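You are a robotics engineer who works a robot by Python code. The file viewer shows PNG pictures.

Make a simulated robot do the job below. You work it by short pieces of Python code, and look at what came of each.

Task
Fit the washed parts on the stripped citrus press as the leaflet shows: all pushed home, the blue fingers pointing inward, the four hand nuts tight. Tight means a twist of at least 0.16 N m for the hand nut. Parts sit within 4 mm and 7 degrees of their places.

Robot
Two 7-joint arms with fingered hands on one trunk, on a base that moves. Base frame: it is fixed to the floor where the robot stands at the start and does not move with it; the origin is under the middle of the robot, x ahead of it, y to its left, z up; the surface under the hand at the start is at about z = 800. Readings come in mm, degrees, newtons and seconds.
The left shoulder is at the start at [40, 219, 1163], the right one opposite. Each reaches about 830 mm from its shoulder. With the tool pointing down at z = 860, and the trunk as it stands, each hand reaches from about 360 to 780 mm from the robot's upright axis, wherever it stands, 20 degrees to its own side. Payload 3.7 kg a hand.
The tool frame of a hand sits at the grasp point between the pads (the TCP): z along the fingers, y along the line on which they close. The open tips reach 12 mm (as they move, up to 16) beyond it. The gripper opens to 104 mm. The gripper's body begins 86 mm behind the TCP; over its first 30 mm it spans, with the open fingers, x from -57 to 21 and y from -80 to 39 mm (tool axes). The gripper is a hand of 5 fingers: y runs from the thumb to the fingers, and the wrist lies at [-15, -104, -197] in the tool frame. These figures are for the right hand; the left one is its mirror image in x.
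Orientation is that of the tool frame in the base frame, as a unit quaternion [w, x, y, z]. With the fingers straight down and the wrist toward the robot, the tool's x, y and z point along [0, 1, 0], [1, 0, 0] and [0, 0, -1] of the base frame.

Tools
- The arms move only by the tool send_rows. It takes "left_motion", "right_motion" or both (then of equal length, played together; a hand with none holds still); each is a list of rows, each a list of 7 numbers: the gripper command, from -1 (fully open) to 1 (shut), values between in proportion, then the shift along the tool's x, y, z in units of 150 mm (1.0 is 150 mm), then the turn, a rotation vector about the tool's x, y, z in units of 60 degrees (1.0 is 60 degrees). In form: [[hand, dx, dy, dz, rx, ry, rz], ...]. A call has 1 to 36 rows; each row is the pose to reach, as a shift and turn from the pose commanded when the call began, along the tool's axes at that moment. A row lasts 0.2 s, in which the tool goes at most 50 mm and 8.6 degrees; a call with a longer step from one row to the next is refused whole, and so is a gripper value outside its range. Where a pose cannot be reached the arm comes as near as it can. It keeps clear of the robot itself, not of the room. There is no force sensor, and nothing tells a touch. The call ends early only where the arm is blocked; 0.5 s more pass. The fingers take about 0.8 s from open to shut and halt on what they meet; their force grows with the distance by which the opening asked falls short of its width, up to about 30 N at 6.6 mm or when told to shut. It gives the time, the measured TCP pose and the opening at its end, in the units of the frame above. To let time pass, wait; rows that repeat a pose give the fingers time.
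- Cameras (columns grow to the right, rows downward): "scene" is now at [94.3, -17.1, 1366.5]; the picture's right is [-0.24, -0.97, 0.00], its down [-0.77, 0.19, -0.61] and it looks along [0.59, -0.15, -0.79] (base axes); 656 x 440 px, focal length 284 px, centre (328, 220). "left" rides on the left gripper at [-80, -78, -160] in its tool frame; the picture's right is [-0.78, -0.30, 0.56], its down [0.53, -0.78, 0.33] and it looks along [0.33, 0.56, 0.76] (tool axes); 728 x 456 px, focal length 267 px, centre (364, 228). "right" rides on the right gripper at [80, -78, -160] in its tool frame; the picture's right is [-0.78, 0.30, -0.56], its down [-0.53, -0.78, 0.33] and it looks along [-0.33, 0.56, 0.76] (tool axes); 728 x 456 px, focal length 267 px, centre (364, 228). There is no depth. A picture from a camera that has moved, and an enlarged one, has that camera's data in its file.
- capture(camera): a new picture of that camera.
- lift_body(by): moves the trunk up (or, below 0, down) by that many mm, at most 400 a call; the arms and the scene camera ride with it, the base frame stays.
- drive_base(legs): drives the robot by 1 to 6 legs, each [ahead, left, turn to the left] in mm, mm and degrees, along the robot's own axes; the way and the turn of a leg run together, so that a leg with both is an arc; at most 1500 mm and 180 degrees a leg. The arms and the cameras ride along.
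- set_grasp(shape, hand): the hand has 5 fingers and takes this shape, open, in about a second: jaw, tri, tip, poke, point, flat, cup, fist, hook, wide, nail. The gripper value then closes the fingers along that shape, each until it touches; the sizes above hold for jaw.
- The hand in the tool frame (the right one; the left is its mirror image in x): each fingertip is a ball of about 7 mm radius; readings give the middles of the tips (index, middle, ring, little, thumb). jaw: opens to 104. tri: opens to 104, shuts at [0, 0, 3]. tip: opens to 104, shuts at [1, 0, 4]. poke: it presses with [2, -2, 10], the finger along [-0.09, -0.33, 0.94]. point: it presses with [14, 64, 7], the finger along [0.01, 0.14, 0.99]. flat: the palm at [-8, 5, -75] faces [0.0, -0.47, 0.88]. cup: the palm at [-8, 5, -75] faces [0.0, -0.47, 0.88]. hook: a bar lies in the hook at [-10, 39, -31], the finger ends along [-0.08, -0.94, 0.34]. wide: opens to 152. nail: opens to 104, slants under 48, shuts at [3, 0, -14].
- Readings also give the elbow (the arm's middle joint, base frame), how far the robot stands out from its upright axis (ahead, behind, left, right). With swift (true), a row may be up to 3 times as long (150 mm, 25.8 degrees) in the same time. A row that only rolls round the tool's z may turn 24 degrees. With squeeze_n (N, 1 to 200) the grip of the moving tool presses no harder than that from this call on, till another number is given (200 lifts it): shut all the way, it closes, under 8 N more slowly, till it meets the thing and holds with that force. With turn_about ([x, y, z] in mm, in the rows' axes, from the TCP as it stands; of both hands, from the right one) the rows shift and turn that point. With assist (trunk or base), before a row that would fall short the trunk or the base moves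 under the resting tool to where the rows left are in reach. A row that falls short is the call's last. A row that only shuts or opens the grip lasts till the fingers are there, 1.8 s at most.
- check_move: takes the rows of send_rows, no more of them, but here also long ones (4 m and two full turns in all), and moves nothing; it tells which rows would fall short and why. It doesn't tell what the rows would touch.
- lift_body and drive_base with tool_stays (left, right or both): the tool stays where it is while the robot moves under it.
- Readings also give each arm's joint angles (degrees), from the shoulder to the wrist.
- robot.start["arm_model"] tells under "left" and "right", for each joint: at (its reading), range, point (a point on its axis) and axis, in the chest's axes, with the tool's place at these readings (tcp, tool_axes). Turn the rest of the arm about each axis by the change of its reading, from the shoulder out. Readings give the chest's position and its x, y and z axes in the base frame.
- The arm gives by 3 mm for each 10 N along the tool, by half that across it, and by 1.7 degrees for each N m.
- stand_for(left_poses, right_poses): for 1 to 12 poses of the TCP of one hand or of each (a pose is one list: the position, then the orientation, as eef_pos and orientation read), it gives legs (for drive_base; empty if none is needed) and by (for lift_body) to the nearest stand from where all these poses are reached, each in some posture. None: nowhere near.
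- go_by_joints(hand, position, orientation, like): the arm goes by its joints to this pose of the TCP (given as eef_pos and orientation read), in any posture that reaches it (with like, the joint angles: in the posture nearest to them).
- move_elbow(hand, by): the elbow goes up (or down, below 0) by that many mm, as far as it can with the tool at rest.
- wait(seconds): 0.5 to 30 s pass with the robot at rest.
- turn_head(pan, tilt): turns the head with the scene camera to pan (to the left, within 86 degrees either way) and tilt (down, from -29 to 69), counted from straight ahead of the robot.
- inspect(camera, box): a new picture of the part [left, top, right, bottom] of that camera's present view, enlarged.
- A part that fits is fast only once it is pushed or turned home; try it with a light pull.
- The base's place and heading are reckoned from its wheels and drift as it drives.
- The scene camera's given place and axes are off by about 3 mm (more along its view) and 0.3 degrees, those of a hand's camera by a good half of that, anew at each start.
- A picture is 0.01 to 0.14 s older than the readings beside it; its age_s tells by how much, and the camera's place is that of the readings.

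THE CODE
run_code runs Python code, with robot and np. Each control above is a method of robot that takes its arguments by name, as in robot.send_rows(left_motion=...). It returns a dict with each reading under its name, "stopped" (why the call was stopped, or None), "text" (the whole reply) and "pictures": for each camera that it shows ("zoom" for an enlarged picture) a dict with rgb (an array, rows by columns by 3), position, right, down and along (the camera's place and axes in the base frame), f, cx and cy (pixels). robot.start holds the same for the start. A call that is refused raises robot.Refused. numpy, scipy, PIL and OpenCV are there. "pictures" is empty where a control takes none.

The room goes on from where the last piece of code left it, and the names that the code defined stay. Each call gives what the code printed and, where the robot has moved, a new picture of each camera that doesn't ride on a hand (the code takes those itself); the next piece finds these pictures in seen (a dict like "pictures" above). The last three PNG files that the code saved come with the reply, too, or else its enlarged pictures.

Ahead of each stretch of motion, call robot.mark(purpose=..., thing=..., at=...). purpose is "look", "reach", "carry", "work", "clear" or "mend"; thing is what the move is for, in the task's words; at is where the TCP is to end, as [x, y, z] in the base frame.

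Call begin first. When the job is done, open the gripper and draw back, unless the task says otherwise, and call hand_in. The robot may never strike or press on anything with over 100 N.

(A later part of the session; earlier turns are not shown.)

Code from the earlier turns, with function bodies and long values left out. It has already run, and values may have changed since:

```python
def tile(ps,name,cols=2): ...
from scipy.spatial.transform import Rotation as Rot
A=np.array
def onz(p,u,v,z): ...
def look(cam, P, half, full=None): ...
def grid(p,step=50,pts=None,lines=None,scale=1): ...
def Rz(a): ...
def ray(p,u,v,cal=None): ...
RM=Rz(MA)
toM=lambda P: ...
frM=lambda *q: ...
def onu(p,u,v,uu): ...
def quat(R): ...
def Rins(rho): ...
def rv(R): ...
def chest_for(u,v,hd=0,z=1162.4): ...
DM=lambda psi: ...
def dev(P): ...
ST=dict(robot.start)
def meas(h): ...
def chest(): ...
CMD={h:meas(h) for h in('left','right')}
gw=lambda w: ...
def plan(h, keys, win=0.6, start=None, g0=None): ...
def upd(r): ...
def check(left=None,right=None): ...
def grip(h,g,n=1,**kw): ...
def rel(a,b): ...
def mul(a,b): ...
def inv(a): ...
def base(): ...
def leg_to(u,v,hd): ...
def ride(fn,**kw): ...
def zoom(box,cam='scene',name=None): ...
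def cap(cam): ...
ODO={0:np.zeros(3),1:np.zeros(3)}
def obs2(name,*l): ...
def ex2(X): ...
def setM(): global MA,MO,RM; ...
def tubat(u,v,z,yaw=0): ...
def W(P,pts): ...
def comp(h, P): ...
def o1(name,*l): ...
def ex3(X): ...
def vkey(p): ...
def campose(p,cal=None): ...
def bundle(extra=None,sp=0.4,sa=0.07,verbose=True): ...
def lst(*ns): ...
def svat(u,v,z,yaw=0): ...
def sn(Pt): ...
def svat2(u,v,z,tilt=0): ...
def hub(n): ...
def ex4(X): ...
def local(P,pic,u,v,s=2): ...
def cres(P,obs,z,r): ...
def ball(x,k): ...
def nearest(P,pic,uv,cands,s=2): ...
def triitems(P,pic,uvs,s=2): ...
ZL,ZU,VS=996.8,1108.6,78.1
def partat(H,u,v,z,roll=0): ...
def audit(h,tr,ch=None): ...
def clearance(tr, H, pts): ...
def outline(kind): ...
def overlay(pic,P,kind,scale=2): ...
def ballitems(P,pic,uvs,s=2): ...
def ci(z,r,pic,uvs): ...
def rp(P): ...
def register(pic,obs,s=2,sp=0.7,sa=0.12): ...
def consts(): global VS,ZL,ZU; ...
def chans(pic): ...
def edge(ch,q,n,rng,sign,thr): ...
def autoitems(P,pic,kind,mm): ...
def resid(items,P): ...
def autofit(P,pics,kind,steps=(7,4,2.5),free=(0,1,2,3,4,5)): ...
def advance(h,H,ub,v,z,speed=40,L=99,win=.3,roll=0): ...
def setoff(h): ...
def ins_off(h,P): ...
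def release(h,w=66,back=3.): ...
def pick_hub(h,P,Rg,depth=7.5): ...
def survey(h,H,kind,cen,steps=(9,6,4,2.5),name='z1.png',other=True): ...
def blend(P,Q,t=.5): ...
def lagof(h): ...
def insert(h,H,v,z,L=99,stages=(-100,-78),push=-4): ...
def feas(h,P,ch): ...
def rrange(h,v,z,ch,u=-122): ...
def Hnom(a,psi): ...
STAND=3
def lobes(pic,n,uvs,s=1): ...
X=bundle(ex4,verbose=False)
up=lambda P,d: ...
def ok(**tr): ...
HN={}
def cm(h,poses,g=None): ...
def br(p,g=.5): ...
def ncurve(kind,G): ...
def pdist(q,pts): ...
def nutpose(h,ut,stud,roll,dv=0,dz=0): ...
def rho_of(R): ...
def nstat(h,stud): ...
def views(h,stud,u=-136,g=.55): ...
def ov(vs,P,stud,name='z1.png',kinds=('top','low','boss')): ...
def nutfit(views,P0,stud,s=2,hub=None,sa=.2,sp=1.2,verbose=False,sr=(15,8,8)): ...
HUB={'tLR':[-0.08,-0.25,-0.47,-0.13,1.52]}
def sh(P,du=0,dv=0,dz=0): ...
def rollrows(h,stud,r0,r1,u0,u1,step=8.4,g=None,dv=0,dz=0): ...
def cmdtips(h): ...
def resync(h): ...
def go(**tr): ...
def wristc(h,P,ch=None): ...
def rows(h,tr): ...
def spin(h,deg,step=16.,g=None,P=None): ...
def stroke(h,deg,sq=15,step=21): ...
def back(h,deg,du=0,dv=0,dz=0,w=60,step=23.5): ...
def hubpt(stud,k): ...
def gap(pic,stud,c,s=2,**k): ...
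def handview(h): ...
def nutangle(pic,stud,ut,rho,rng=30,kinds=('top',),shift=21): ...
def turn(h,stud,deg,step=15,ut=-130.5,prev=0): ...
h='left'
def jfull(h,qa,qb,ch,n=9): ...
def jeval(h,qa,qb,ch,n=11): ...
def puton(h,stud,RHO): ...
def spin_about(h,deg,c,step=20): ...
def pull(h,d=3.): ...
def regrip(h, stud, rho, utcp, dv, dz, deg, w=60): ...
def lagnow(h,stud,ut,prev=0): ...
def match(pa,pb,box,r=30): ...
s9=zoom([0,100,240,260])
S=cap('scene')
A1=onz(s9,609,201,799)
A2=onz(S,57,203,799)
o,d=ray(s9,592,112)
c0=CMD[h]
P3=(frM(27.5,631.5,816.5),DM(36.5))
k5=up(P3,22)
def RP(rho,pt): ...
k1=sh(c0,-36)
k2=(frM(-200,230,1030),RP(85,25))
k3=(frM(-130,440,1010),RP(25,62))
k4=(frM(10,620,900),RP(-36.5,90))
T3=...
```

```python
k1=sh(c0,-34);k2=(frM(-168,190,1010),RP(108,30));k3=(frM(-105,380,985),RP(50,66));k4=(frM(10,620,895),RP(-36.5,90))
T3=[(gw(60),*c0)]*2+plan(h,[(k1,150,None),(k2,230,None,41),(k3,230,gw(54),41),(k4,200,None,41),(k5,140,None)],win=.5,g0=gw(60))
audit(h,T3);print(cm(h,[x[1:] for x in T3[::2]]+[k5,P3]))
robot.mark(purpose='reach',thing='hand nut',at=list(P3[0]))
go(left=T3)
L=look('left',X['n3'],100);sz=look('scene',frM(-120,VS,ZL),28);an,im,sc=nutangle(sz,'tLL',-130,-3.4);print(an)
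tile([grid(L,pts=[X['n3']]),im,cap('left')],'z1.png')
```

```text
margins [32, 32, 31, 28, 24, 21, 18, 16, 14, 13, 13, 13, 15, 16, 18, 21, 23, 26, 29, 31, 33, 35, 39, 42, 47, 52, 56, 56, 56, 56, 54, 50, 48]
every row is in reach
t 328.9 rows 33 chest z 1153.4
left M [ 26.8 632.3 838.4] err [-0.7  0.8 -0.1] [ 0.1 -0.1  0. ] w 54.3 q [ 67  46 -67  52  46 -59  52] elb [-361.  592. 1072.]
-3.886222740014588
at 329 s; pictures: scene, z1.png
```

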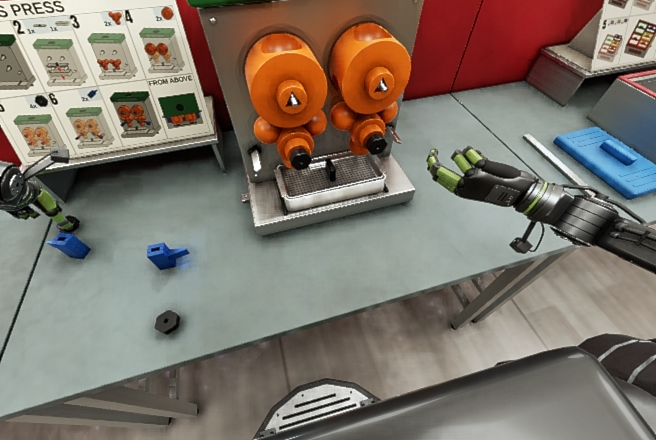

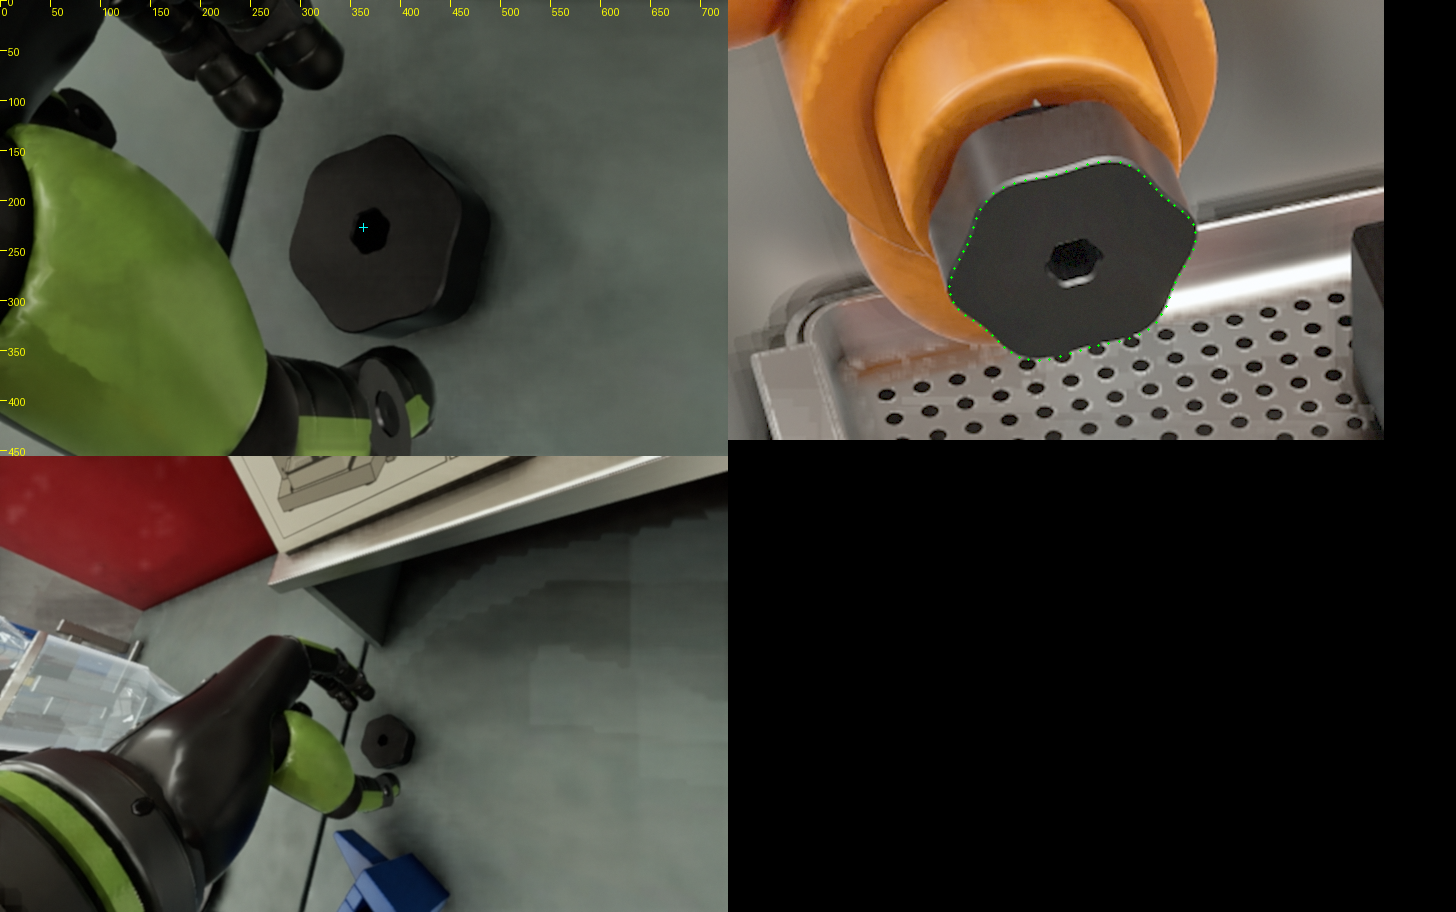

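```python
Pn3=onz(L,370,231,820.8);print(toM(Pn3))
X['n3']=Pn3;na=lobes(L,'n3',[(392,135),(458,190),(437,302),(352,332),(290,255),(316,163)])
Pg=(A([*Pn3[:2],816.6]),DM(na+30))
robot.mark(purpose='reach',thing='hand nut',at=list(Pg[0]))
go(left=plan(h,[(comp(h,Pg),70,gw(50))],win=.3))
go(left=[(1.,*CMD[h])],squeeze_n=15);print(ST['left_fingertips'])
L2=look('left',X['n3'],70);grid(br(L2),pts=[Pn3,meas(h)[0]+[0,0,4.2]]).save('z1.png')
```

```text
[ 27.  629.8 820.8]
n3 lobe angle -1.9 [20.7 21.1 21.  20.4 20.5 21.5]
t 330.1 rows 3 chest z 1153.4
left M [ 28.1 629.5 816.9] err [0.4 0.4 0.2] [ 0.1 -0.4 -0. ] w 50.0 q [ 64  46 -67  50  50 -52  42] elb [-363.  594. 1060.]
t 332.4 rows 1 chest z 1153.4
left M [ 27.9 628.  816.8] err [ 0.3 -1.   0.1] [ 0.1 -0.4  0. ] w 34.3 q [ 64  46 -67  50  50 -52  42] elb [-363.  594. 1060.]
[[-9.0, 23.2, 4.5], [8.6, 24.1, 4.1], [25.1, -6.1, -63.9], [35.8, -6.5, -69.8], [0.6, -26.4, 2.7]]
at 332 s; pictures: scene, z1.png
```

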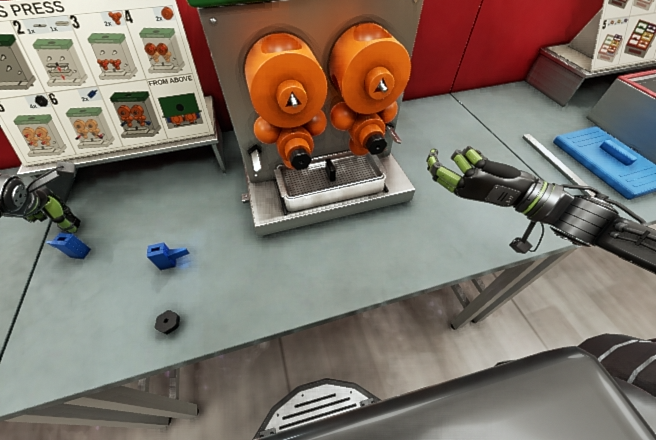

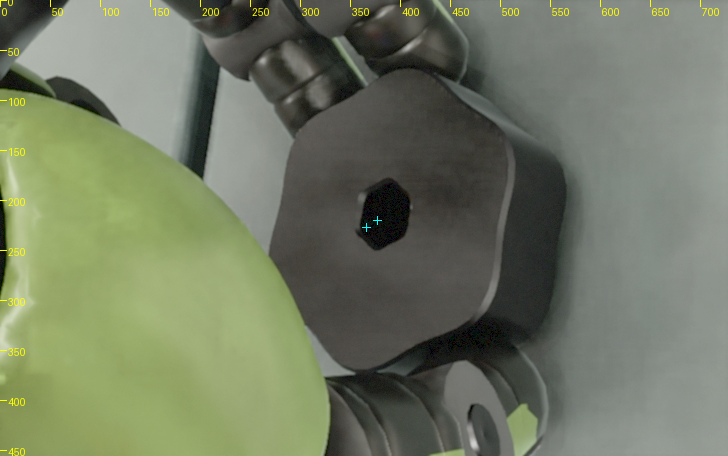

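```python
Hc=rel(meas(h),(onz(L2,384,214,820.8),meas(h)[1]));print(Hc[0]);HN[h]=(Hc[0],np.eye(3));HC={h:Hc[0][:2].copy()}
P0=sh(partat(HN[h],-162,VS,ZU,-45),0,-1.5,2.2);c0=CMD[h]
t=plan(h,[(sh(c0,-6,-2,80),170,None),((frM(-115,420,1000),RP(-32,62)),240,None,41),((frM(-178,190,1090),RP(-40,18)),240,None,41),(P0,170,None,41)],win=.5)
audit(h,t);rs=np.arange(-45,206,12.);print(cm(h,[x[1:] for x in t[::2]]+[(frM(-130,VS,ZU),Rins(r)) for r in rs]))
robot.mark(purpose='carry',thing='hand nut',at=list(P0[0]))
go(left=t)
a,b,s=views(h,'tUL',u=-143)
grid(br(a),scale=2).save('z1.png');grid(br(b),scale=2).save('z2.png');grid(br(s,.45),scale=2).save('z3.png')
```

```text
[-1.2  0.4 -4. ]
margins [47, 50, 55, 56, 55, 49, 37, 26, 18, 12, 8, 8, 10, 14, 21, 19, 16, 13, 11, 10]
every row is in reach
t 337.7 rows 20 chest z 1151.8
left M [-157.1   77.5 1110.2] err [ 0.9  0.4 -1.6] [ 0.  -0.1 -0. ] w 33.6 q [  52  -10  -81   92  -74 -112  112] elb [-345.  300.  969.]
at 338 s; pictures: scene, z1.png, z2.png, z3.png
```

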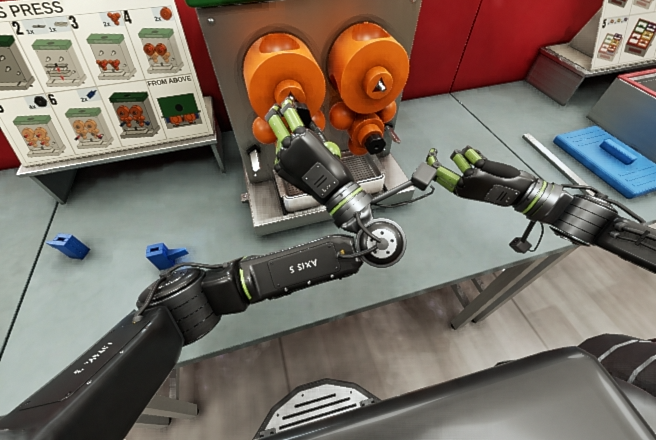

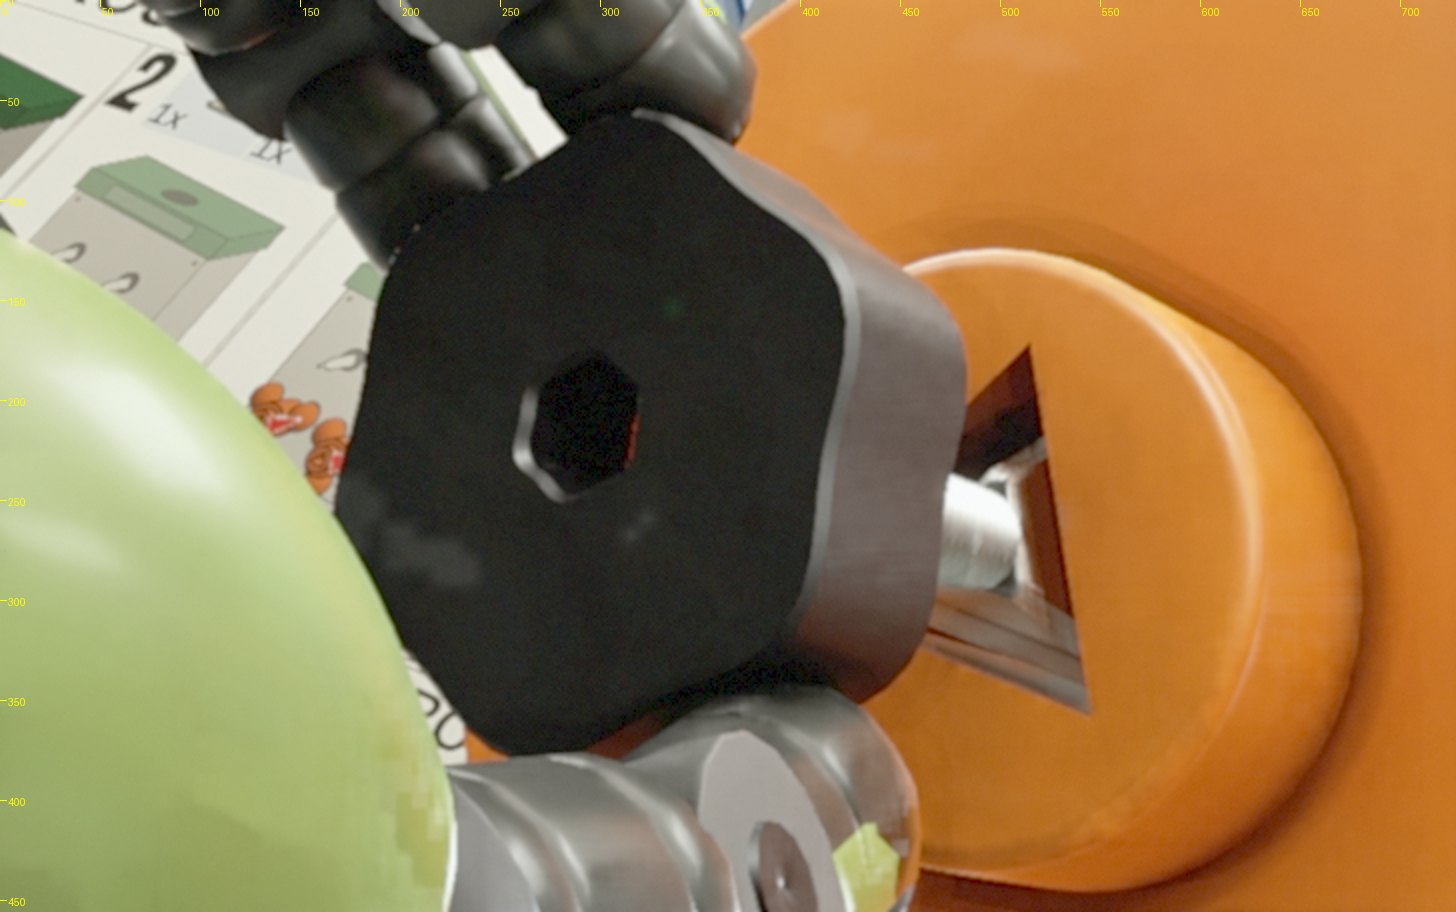

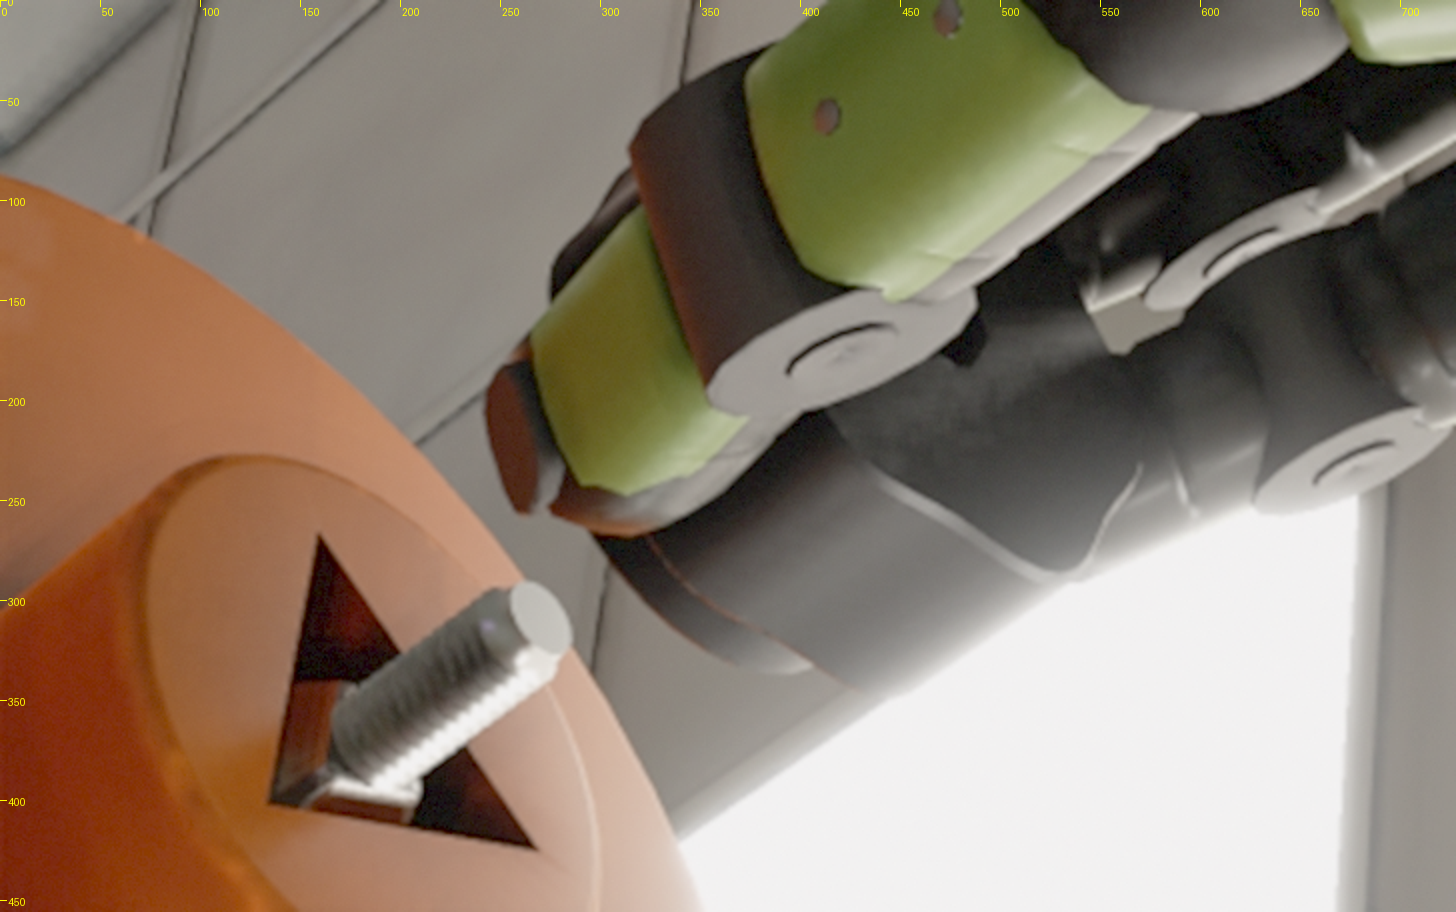

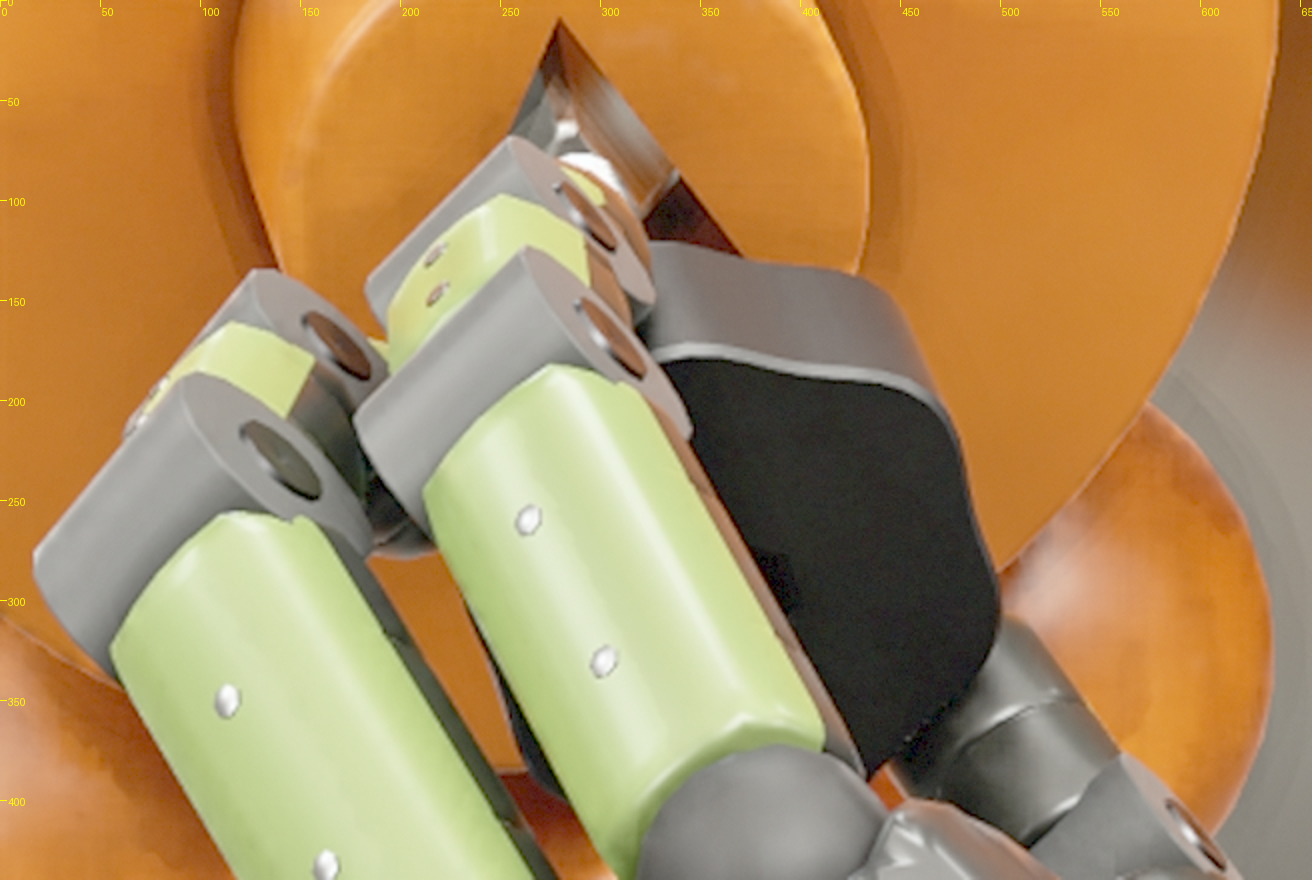

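```python
VA={'c':[(578,424)],'top':[(680,138),(730,185),(800,237),(840,295),(840,380),(820,470),(810,560),(790,615),(385,280),(368,370),(346,450),(335,510),(420,670),(480,742),(530,165)],'low':[(935,295),(964,360),(958,440),(943,520),(932,610),(900,675)],'axis':[(945,527),(990,538)],'apex':[(1030,343)],'br':[(1091,716)]}
VB={'top':[(880,468),(950,510),(1010,555),(1062,574),(1100,535),(1135,475)],'low':[(650,540),(690,592),(750,628),(810,662)],'boss':[(597,545),(640,598),(700,646),(780,673)],'tip':[(540,618)],'axis':[(365,743),(490,652)],'bl':[(319,533)],'br':[(268,804)],'apex':[(541,851)]}
VS_={'apex':[(559,17)],'top':[(680,361),(740,363),(810,378),(880,386),(930,406),(958,460),(975,530),(998,600),(985,660),(880,765),(500,700),(545,790)],'low':[(680,241),(760,258),(840,270),(885,292)]}
Pn,hb=nutfit([(a,VA),(b,VB),(s,VS_)],mul(meas(h),HN[h]),'tUL');HUB['tUL']=hb
Hn=rel(meas(h),Pn);print(Hn[0],np.degrees(rv(Hn[1])));ov((a,b,s),Pn,'tUL')
```

```text
worst [(np.float64(0.37), 'left', 'top'), (np.float64(0.5), 'left', 'axis'), (np.float64(0.54), 'scene', 'top')]
hub [0.06, -0.65, -0.89, 0.04, 1.65] sd [0.25, 0.31, 0.17, 0.58, 0.41, 0.35]
pv [[0.32, 0.15, -0.2, -0.11, -0.05, 0.05], [-0.74, -0.56, 0.04, 0.0, -0.06, -0.14], [-0.18, -0.61, 0.65, 0.03, -0.02, -0.03]]
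top-stud [-38.5, -0.69, -1.79] back-stud [-16.51, -1.06, -1.57] axis [-0.98, 0.58] rho -40.6
[ 0.8 -1.  -4.5] [ 0.3 -1.   4.4]
at 338 s; pictures: z1.png
```

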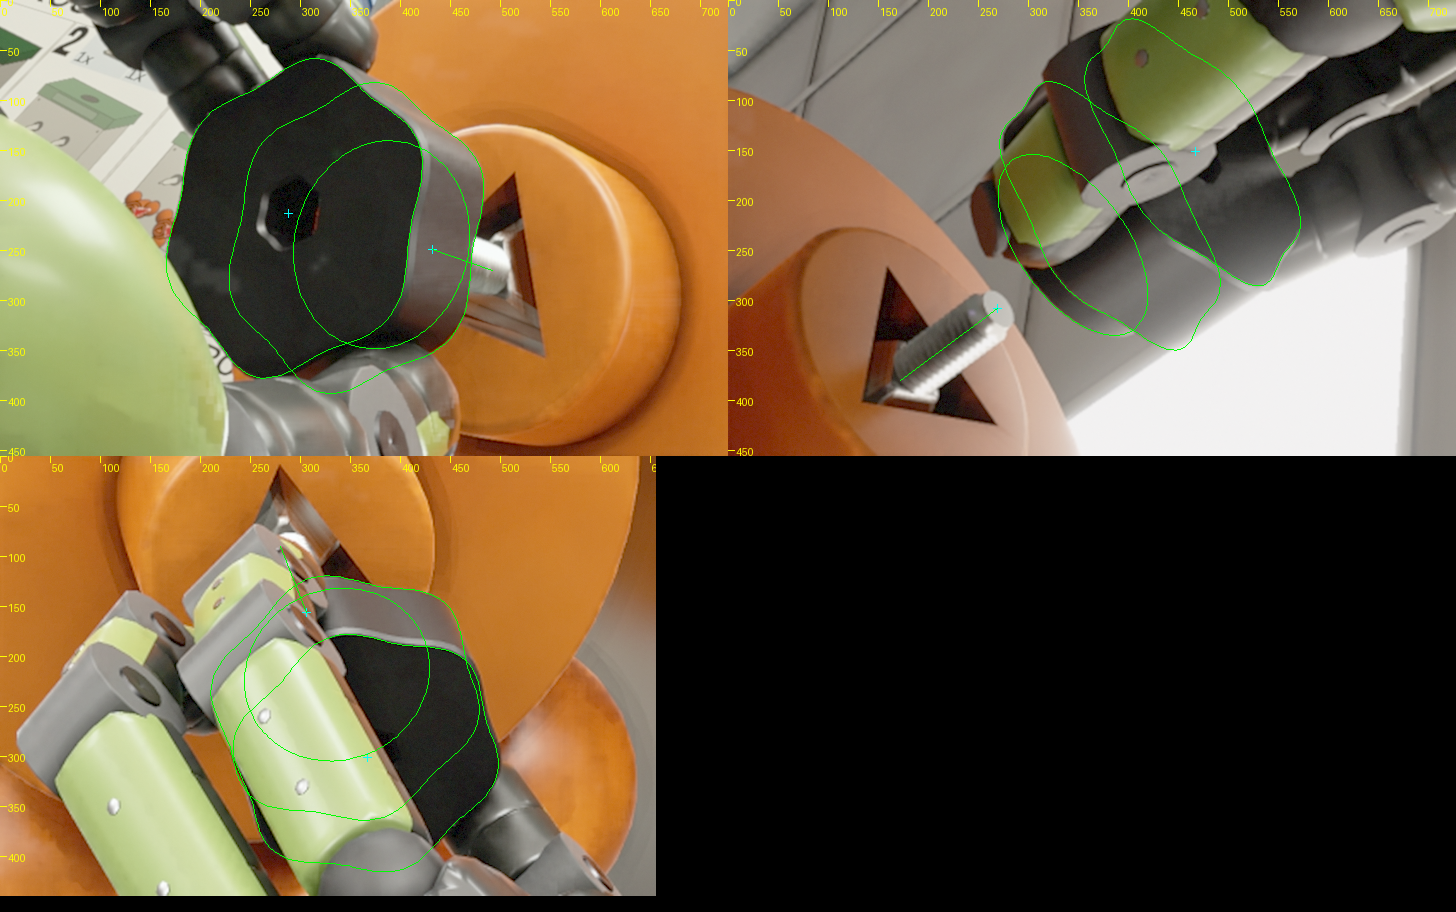

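```python
HN[h]=(Hn[0]+A([-.2,0,0]),Rz(4.4));setoff(h);RHO=rho_of(Pn[1])
if puton(h,'tUL',RHO):
    print(toM(CMD[h][0]),np.degrees(CMD[h][1][:,2]@RM))
    a2,b2,s2=views(h,'tUL',u=-128)
    if lagof(h)[0]>.5 or True:
        robot.mark(purpose='work',thing='hand nut',at=list(CMD[h][0]))
        spin_about(h,245,(-.8,0),19)
        lg,im=lagnow(h,'tUL',-133,4)
        a3,b3,s3=views(h,'tUL',u=-128)
        pull(h,3.3)
        a4,b4,s4=views(h,'tUL',u=-128);tile([br(b2),im,br(b3),br(b4)],'z1.png')
```

```text
nut top [-18.5, 0.08, 1.45] axis [-0.2, 0.1] rho -40.4 lag [0.03, -0.06, -1.46] w 33.6 [[-9.0, 23.2, 4.5], [8.6, 24.1, 4.1], [0.6, -26.4, 2.7]]
nut top [-11.81, -1.76, 0.64] axis [-0.2, 0.2] rho -40.5 lag [2.85, 1.77, -0.66] w 33.6 [[-9.0, 23.2, 4.5], [9.9, 23.6, 2.9], [0.6, -26.4, 2.7]]
[-128.5   78.  1113.5] [57.3  0.  -0.1]
None 343.2 []
left M [-128.9   78.6 1114.2] err [-0.4  1.9  0.4] [-0.1  0.1 -0.1] w 33.8 q [ 122   -9 -108   95   71  -91  -85] elb [-322.  307. 1314.]
rho -160.1 lag 6.4 nut mod60 26.3
moved [-0.4  0.2  0. ] err [2.9 2.2 0.4]
at 344 s; pictures: scene, z1.png
```

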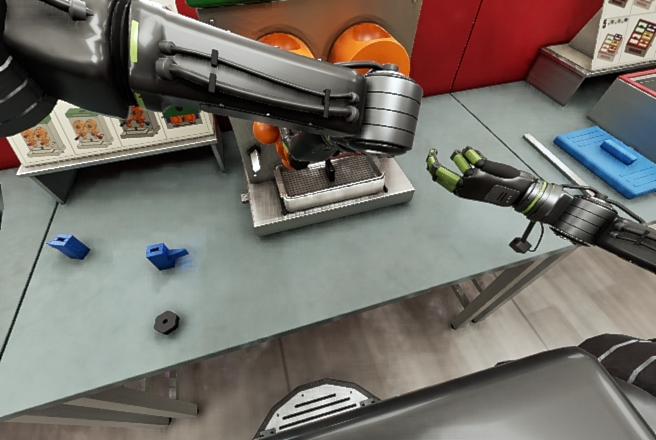

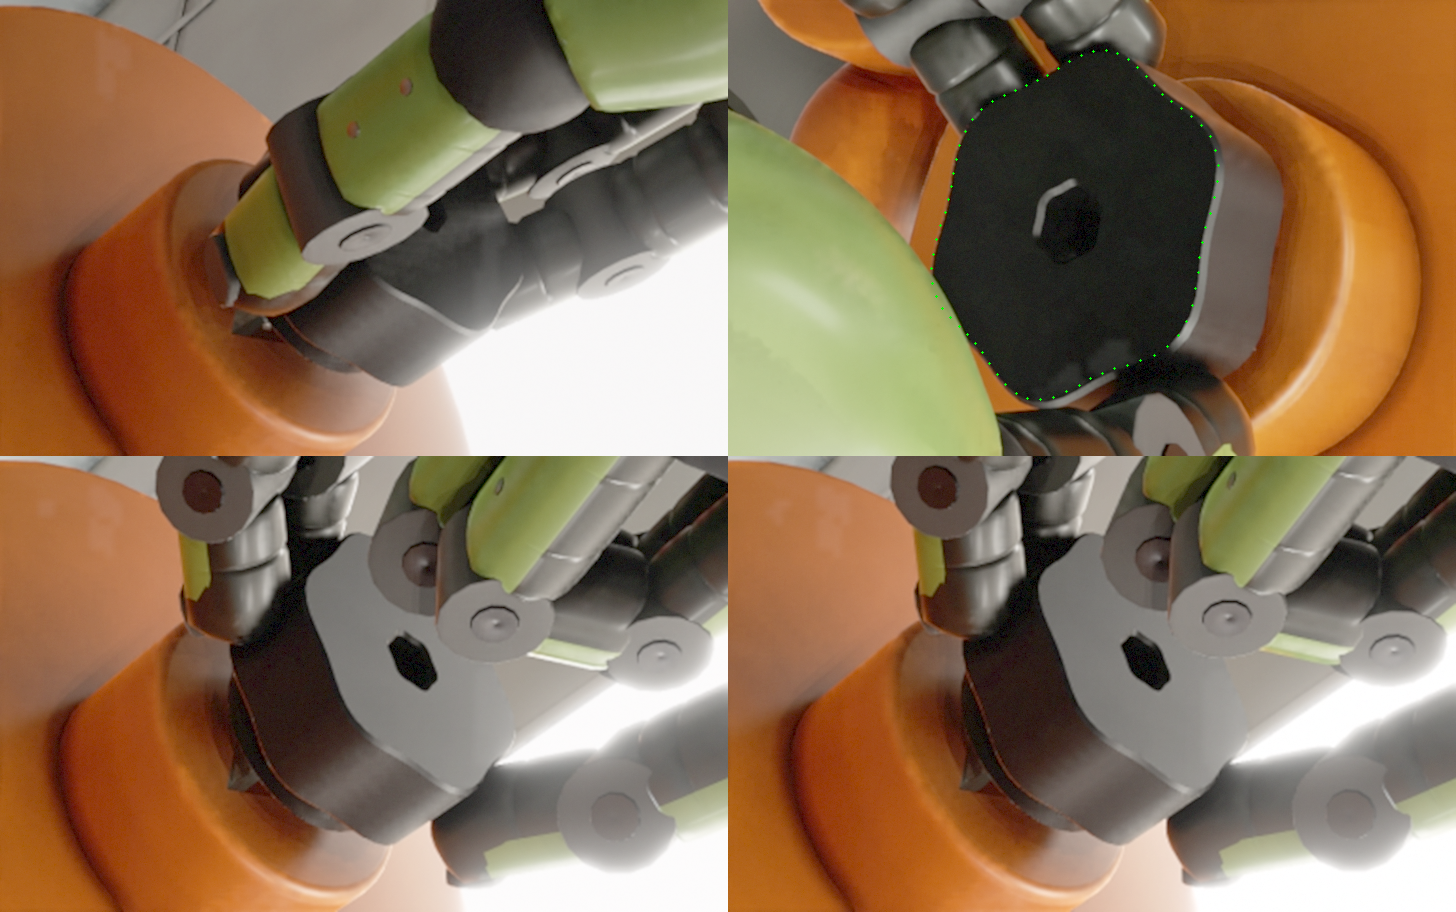

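```python
ut=gap(b4,'tUL',(418,206),s=1,br=(232,333))
robot.mark(purpose='work',thing='hand nut',at=list(frM(-127,VS,ZU)))
ims=[];prev=200.
for k in range(3):
    regrip(h,'tUL',-37,-128.4+.85*k,-1.2,1.8,prev+37);stroke(h,240,12);prev=203
    lg,im=lagnow(h,'tUL',-132+.85*k,4);b6=views(h,'tUL',u=-128)[1];ims+=[im,br(b6)]
    if abs(lg-4)>9: break
tile(ims[-4:],'z1.png')
```

```text
[[0.0, 0.0]]
top at -9.52 from tip, gap 3.08, miss 3.9 px
t 348.9 rows 12 chest z 1154.1
left M [-127.8   76.9 1110.6] err [ 0.6  0.1 -2. ] [-0.1 -0.1  0.4] w 51.6 q [  50   -8  -76   89  -77 -102  109] elb [-352.  312.  954.]
grip 35.9 [[-9.8, 24.3, 3.7], [9.3, 24.0, 4.8], [-0.7, -25.4, 3.2]]
t 353.4 rows 12 chest z 1152.0
left M [-129.5   79.5 1113.6] err [-1.1  2.6  1. ] [0.1 0.2 0.4] w 33.9 q [ 120  -10 -108   93   70  -94  -88] elb [-320.  299. 1304.]
end  [[-9.8, 24.3, 3.7], [8.6, 24.7, 4.1], [1.4, -25.1, 3.3]]
rho -156.9 lag 4.4 nut mod60 27.5
t 358.5 rows 12 chest z 1152.1
left M [-128.4   77.4 1112.9] err [-0.9  0.6  0.3] [ 0.2 -0.1  0.3] w 50.7 q [  49   -8  -75   89  -77 -101  108] elb [-349.  315.  951.]
grip 34.6 [[-8.3, 23.0, 3.6], [8.5, 24.2, 4.0], [-0.2, -25.9, 3.2]]
t 363.0 rows 12 chest z 1152.1
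left M [-127.3   77.8 1114. ] err [0.3 0.9 1.4] [0.1 0.1 0.1] w 34.7 q [ 120  -10 -107   93   70  -95  -88] elb [-317.  305. 1303.]
end  [[-8.9, 24.0, 3.9], [8.9, 24.8, 3.8], [0.4, -25.1, 2.9]]
rho -156.9 lag 6.3 nut mod60 29.5
t 367.9 rows 12 chest z 1152.3
left M [-126.8   76.2 1111.9] err [-0.1 -0.6 -0.7] [ 0.  -0.2 -0.1] w 52.5 q [ 47  -8 -74  89 -79 -99 108] elb [-358.  313.  948.]
grip 34.6 [[-8.6, 23.4, 3.6], [8.9, 23.8, 3.8], [0.2, -26.3, 3.0]]
t 372.3 rows 12 chest z 1151.5
left M [-125.9   78.1 1112.8] err [0.8 1.3 0.2] [0.2 0.2 0.2] w 33.9 q [ 119  -10 -107   93   69  -95  -89] elb [-317.  303. 1299.]
end  [[-8.6, 23.4, 3.6], [8.8, 25.0, 3.7], [-0.2, -25.1, 2.8]]
rho -156.8 lag 7.4 nut mod60 30.6
at 372 s; pictures: scene, z1.png
```

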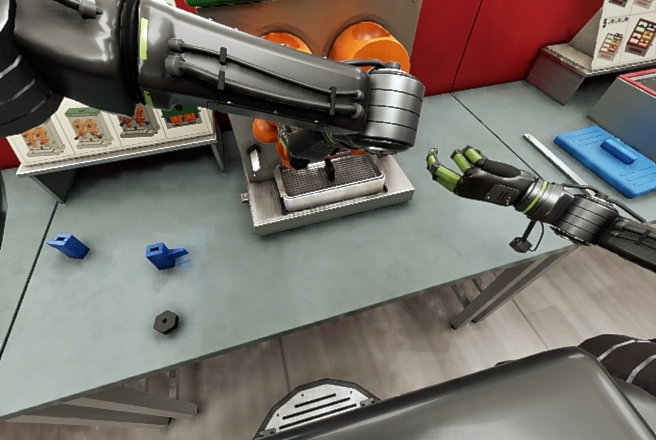

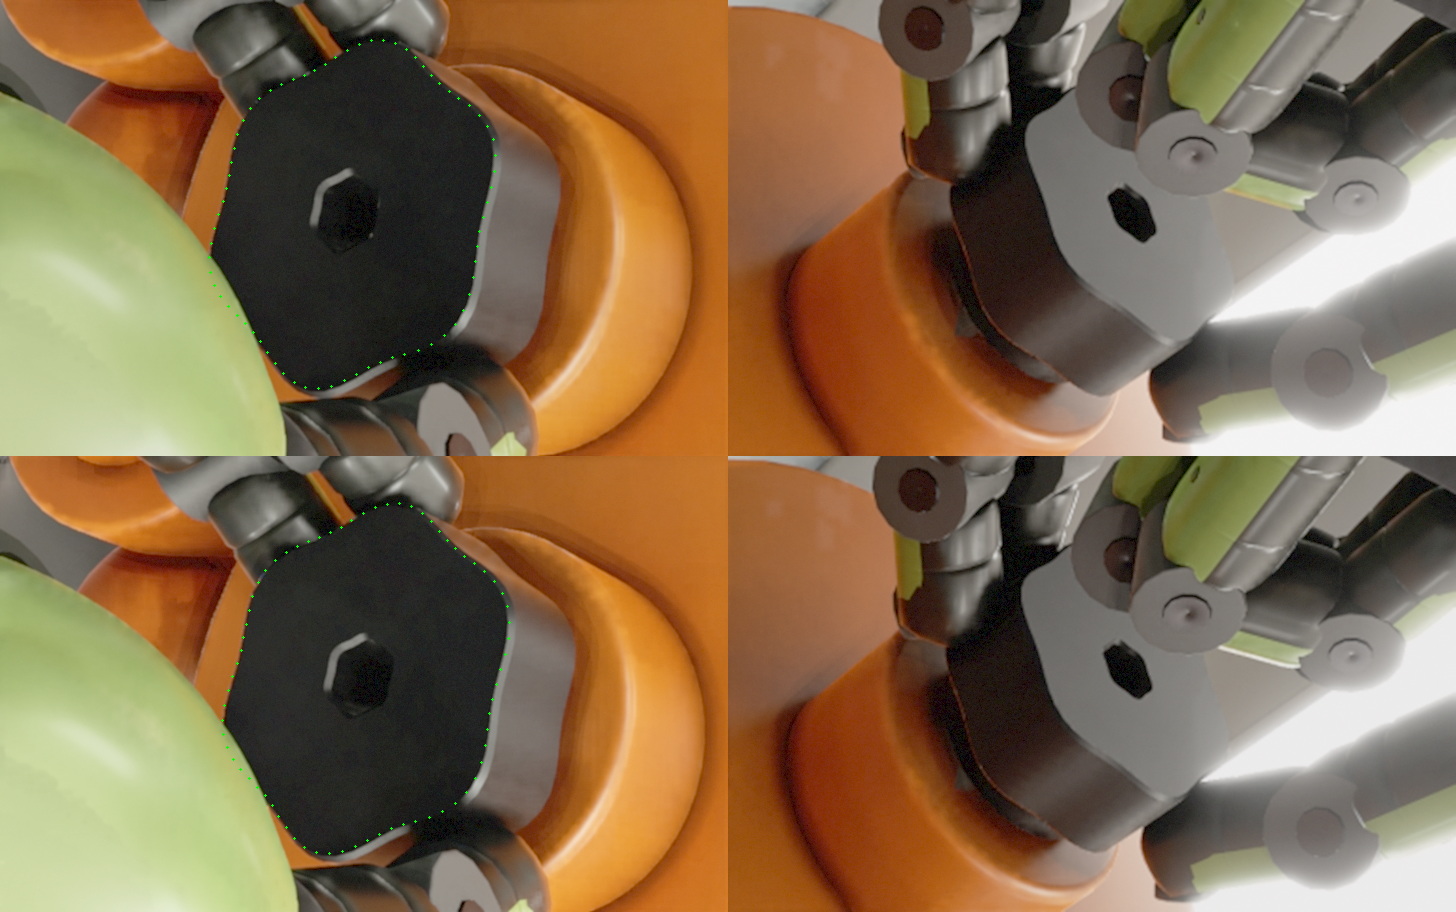

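```python
def finish(h,stud,steps,sq=30,want=-19):
    go(**{h:[(1.,*CMD[h])]},squeeze_n=sq,quiet=True)
    lg,im=lagnow(h,stud,-130);l0=lg;ims=[im]
    for d in steps:
        lg,im=turn(h,stud,d,step=20 if d>30 else 11,prev=lg);ims.append(im)
        if lg-l0<want: break
    tile(ims[-4:],'z1.png');return lg
regrip(h,'tUL',-33,-126.0,-1.2,2.0,236)
lg=finish(h,'tUL',(85,25,22,18,14,10),want=-18)
```

```text
t 377.2 rows 12 chest z 1152.1
left M [-125.    77.5 1112.9] err [1.  0.7 0.1] [-0.1 -0.3  0.1] w 51.9 q [ 46  -8 -73  90 -80 -96 105] elb [-359.  314.  942.]
rho -33.1 lag 3.8 nut mod60 30.7
t 380.3 rho 51.9 nut 54.0 (mod60 54.0) lag 2.0 rollerr -0.07 poserr [ 0.4 -1.5 -0.4] w 27.9 [[-10.5, 20.9, 4.2], [9.4, 23.0, 4.6], [-1.6, -24.5, 2.7]] [ 69  20 -88 117 -42 -68  36]
t 381.4 rho 77.0 nut 80.4 (mod60 20.4) lag 3.4 rollerr 0.02 poserr [ 0.8 -1.6 -0.8] w 28.0 [[-10.5, 20.9, 4.2], [9.4, 23.0, 4.6], [-0.6, -24.8, 2.6]] [ 82  22 -93 121 -18 -66  15]
t 382.2 rho 99.0 nut 104.6 (mod60 44.6) lag 5.5 rollerr 0.05 poserr [ 0.7 -1.1 -0.8] w 27.9 [[-10.5, 20.9, 4.2], [7.7, 23.1, 4.4], [-0.6, -24.8, 2.6]] [ 94  21 -97 122   3 -66  -2]
t 383.2 rho 116.8 nut 115.3 (mod60 55.3) lag -1.5 rollerr -0.17 poserr [ 0.6 -1.2  0. ] w 28.0 [[-10.3, 21.0, 4.0], [9.0, 21.1, 3.6], [-4.0, -25.2, 2.9]] [ 106   18 -100  119   22  -66  -16]
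t 384.1 rho 130.1 nut 115.2 (mod60 55.2) lag -14.9 rollerr -0.93 poserr [ 0.6 -1.2  1.3] w 27.8 [[-7.6, 23.6, 4.8], [8.4, 19.4, 3.5], [-9.6, -24.6, 2.8]] [ 112   14 -102  116   34  -67  -26]
at 384 s; pictures: scene, z1.png
```

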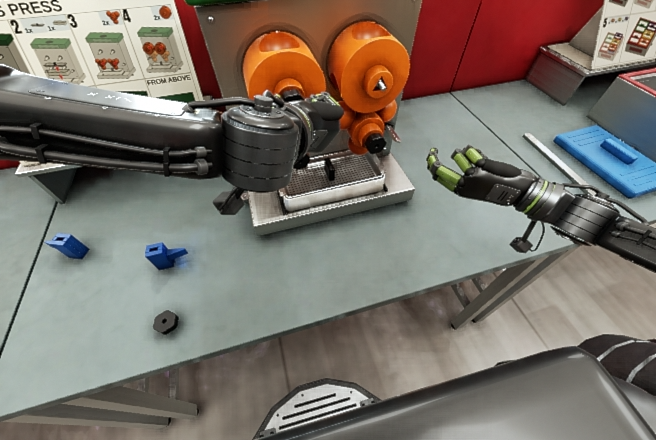

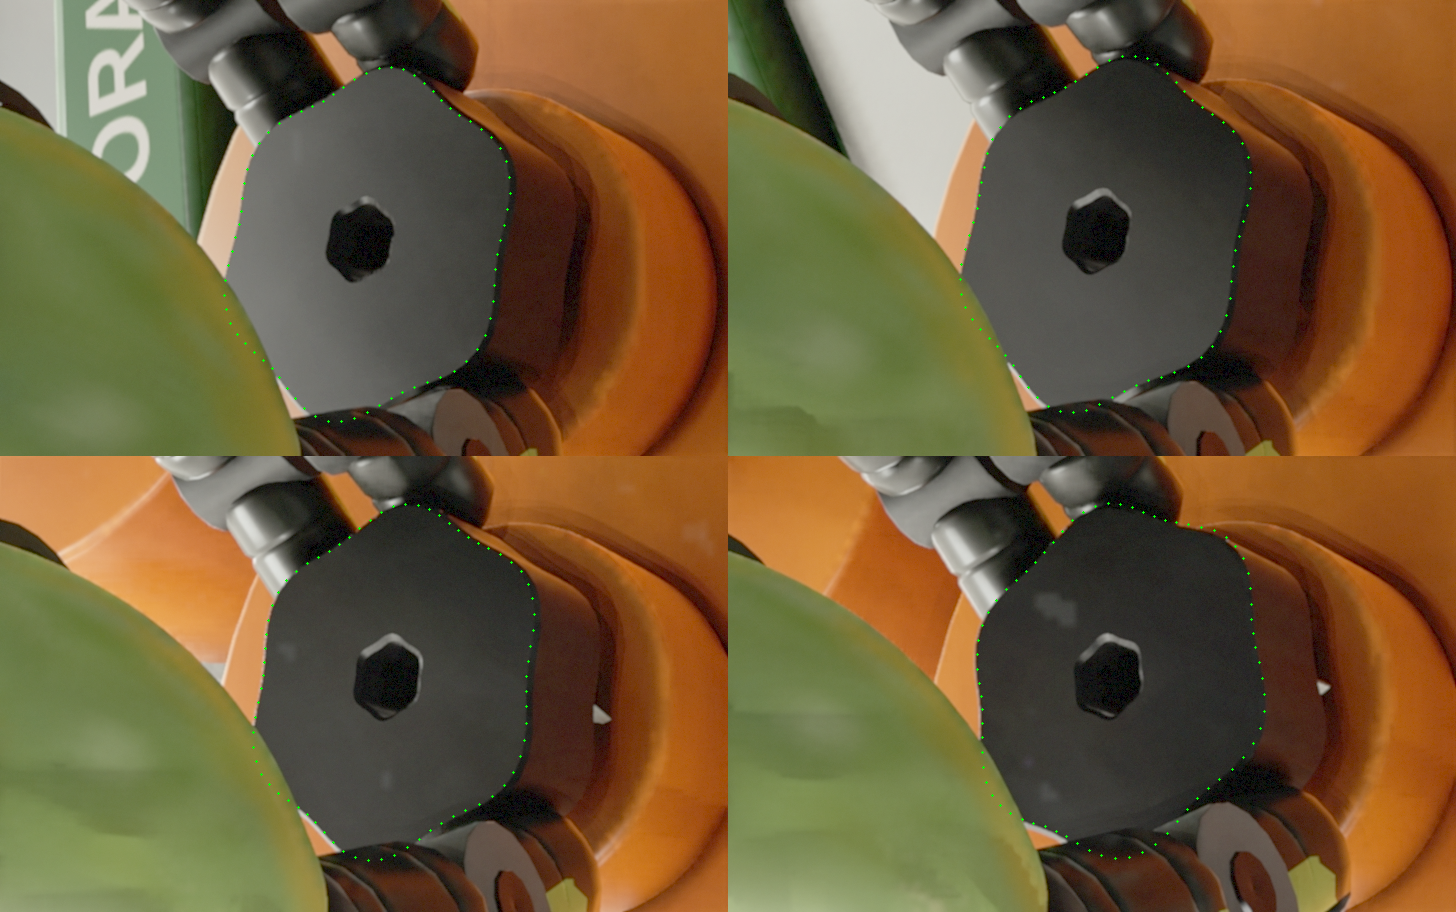

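```python
cb=np.mean([X[k] for k in('b2a','b2b','b2c','b2d')],0);print(toM(cb),[np.round(toM(X[k]),1).tolist() for k in('b2a','b2b','b2c','b2d')])
e1=(X['b2a']-X['b2b']+X['b2d']-X['b2c'])@RM/2;e2=(X['b2a']-X['b2d']+X['b2b']-X['b2c'])@RM/2
print(np.degrees(np.arctan2(e1[1],e1[0])),np.linalg.norm(e1),np.degrees(np.arctan2(e2[1],e2[0])),np.linalg.norm(e2))
c0=CMD['left'];PB2=(A([*cb[:2],884]),DM(-23))
TL=[(gw(60),*c0)]*2+plan('left',[(sh(c0,-34),150,None),((frM(-165,190,1085),RP(105,32)),230,None,41),((frM(-110,400,1000),RP(60,70)),230,gw(52),41),((frM(-66,580,925),RP(23,90)),200,None,41),(PB2,130,None)],win=.5,g0=gw(60))
audit('left',TL);print(len(TL),cm('left',[x[1:] for x in TL[::2]]+[PB2,up(PB2,-36)]))
ch=chest();cr=CMD['right']
for psi in (20.8,80.8):
    P1=(frM(-288,391.7,816.5),DM(psi))
    TR_=plan('right',[((frM(-235,-40,985),RP(-85 if psi>50 else -60,30)),230,None,41),((frM(-270,220,940),RP(-psi,72)),230,gw(54),41),((frM(-286,375,875),DM(psi)),200,None,41),(up(P1,22),130,None)],win=.5)
    audit('right',TR_);print(psi,len(TR_),cm('right',[x[1:] for x in TR_[::2]]+[up(P1,22),P1]))
for v0 in (167,200,240):
    c2=chest_for(-635,v0,-2.5,1152);print(v0,[round(feas('right',(frM(-146,402,z),DM(0)),c2)) for z in(848,900)],[round(feas('right',(frM(u,-161,951.5),Rins(-150)),c2)) for u in(-160,-67)],[round(feas('left',(frM(u,161,951.5),Rins(150)),c2)) for u in(-160,-67)])
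```

```text
[-60.5 594.5 858. ] [[-41.7, 603.4, 858.0], [-54.4, 575.1, 857.9], [-79.3, 585.5, 858.0], [-66.6, 614.2, 858.0]]
65.93047512643163 31.231450345487463 -22.97298774473268 27.082685402314706
margins [28, 28, 27, 24, 21, 18, 17, 16, 15, 15, 16, 18, 20, 23, 27, 31, 36, 40, 45, 50, 57, 61, 62, 63, 63]
25 every row is in reach
margins [24, 20, 14, 9, 4, 0, -4, -7, -7, -5, -1, 4, 10, 17, 21, 19, 13, 9, 6, 6, 5]
20.8 21 right hand would fall short: row 4, 5, 6, 7, 8, 9, 10, 11, 12, 13 (row 4: joint 4 at its end (1 is at the shoulder); short by 39.0 mm and 9.0 degrees; another posture of the arm reaches the last pose; with assist the robot looks for a place from which the rows are in reach)
margins [23, 18, 10, 4, 1, -1, -1, 2, 7, 14, 21, 28, 32, 27, 21, 17, 16, 16]
80.8 18 right hand would fall short: row 4, 5, 6, 7, 8, 9, 10, 11 (row 4: joint 4 at its end (1 is at the shoulder); short by 80.0 mm and 13.0 degrees; another posture of the arm reaches the last pose; with assist the robot looks for a place from which the rows are in reach)
167 [-6, -6] [16, 34] [17, 33]
200 [1, 2] [19, 37] [21, 38]
240 [10, 10] [25, 33] [28, 35]
at 384 s; pictures: scene
```

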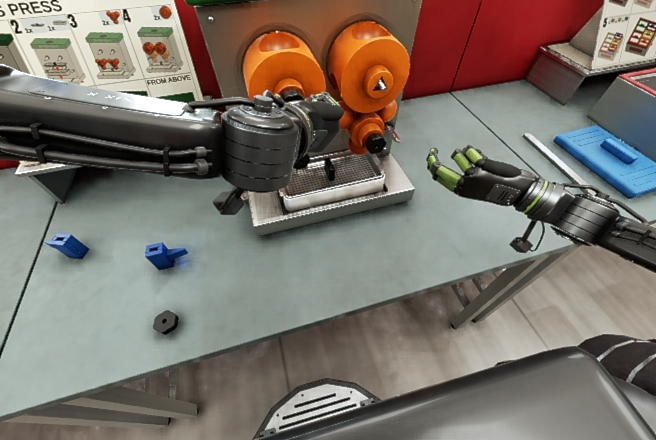

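```python
c2=chest_for(-635,242,-2.5,1152)
print([(r,round(feas('right',(frM(-130,-VS,ZU),Rins(r)),c2))) for r in range(-210,121,30)])
print([round(feas('right',(frM(-288,391.7,816.5),DM(p)),c2)) for p in(20.8,80.8)],round(feas('left',(frM(-60,594,848),DM(-23)),c2)))
print(ODO,STAND)
```

```text
[(-210, 11), (-180, 14), (-150, 18), (-120, 22), (-90, 24), (-60, 25), (-30, 25), (0, 22), (30, 18), (60, 14), (90, 11), (120, 9)]
[19, 29] 61
{0: array([1.3, 2.7, 0.3]), 1: array([1.5, 0.9, 0.3]), 2: array([ 1.4, -1.1,  0.2]), 3: array([0., 0., 0.])} 3
at 384 s; pictures: none, as the robot has not moved
```

```python
c0=CMD['left'];dvec=base()[1]@A([0,75.,0])
PB2=(A([*cb[:2],895])-dvec,DM(-23))
TL=[(gw(60),*c0)]*2+plan('left',[(sh(c0,-34),150,None),((frM(-165,185,1080),RP(103,32)),230,None,41),((frM(-110,370,995),RP(58,70)),230,gw(52),41),(PB2,190,None,41)],win=.5,g0=gw(60))
audit('left',TL)
robot.mark(purpose='reach',thing='blue finger',at=list(A([*cb[:2],850])))
go(left=TL)
pre={n:look('scene',frM(-130,v,z),26) for n,v,z in(('LL',VS,ZL),('UL',VS,ZU),('LR',-VS,ZL))}
for n,p in pre.items(): print(n,nutangle(p,'t'+n,-130,-3.4)[0])
Sa=cap('scene')
r=ride(robot.drive_base,legs=[[0,75,0]])
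STAND+=1;ODO[STAND]=np.zeros(3)
KP={'tUR':X['tUR'],'n1':X['n1'],'b1fr':X['b1fr'],'pLtb':X['pLtb'],'pRtb':X['pRtb'],'baseFR':X['baseFR']}
ZS={n:look('scene',P,22) for n,P in KP.items()}
tile([grid(br(ZS[n],.7),pts=[KP[n]]) for n in KP],'z1.png')
```

```text
margins [28, 28, 27, 24, 21, 19, 17, 16, 15, 15, 16, 17, 19, 22, 25, 29, 33, 37, 41, 47, 53, 57, 59]
t 390.6 rows 23 chest z 1154.5
left M [-64.8 519.  895.3] err [-0.8 -0.7  0.3] [-0.2 -0.1 -0. ] w 52.0 q [ 86  67 -97  86  90 -43  -2] elb [-431.  661. 1144.]
LL -3.3921967770463946
UL -3.9582621993443574
LR -3.771914787311892
None t 392.3 base [-632.4  247.4    0. ] -2.516143188225964 chest z 1154.7
left M [-59.7 595.1 894.6] err [0. 0. 0.] [0. 0. 0.] w 52.0 q [ 86  67 -97  86  90 -43  -2] elb [-431.  742. 1145.]
right M [-201.5 -118.3 1008.8] err [0. 0. 0.] [0. 0. 0.] w 61.8 q [-59  73  38 118  20  28 -37] elb [-673. -280. 1096.]
at 392 s; pictures: scene, z1.png
```

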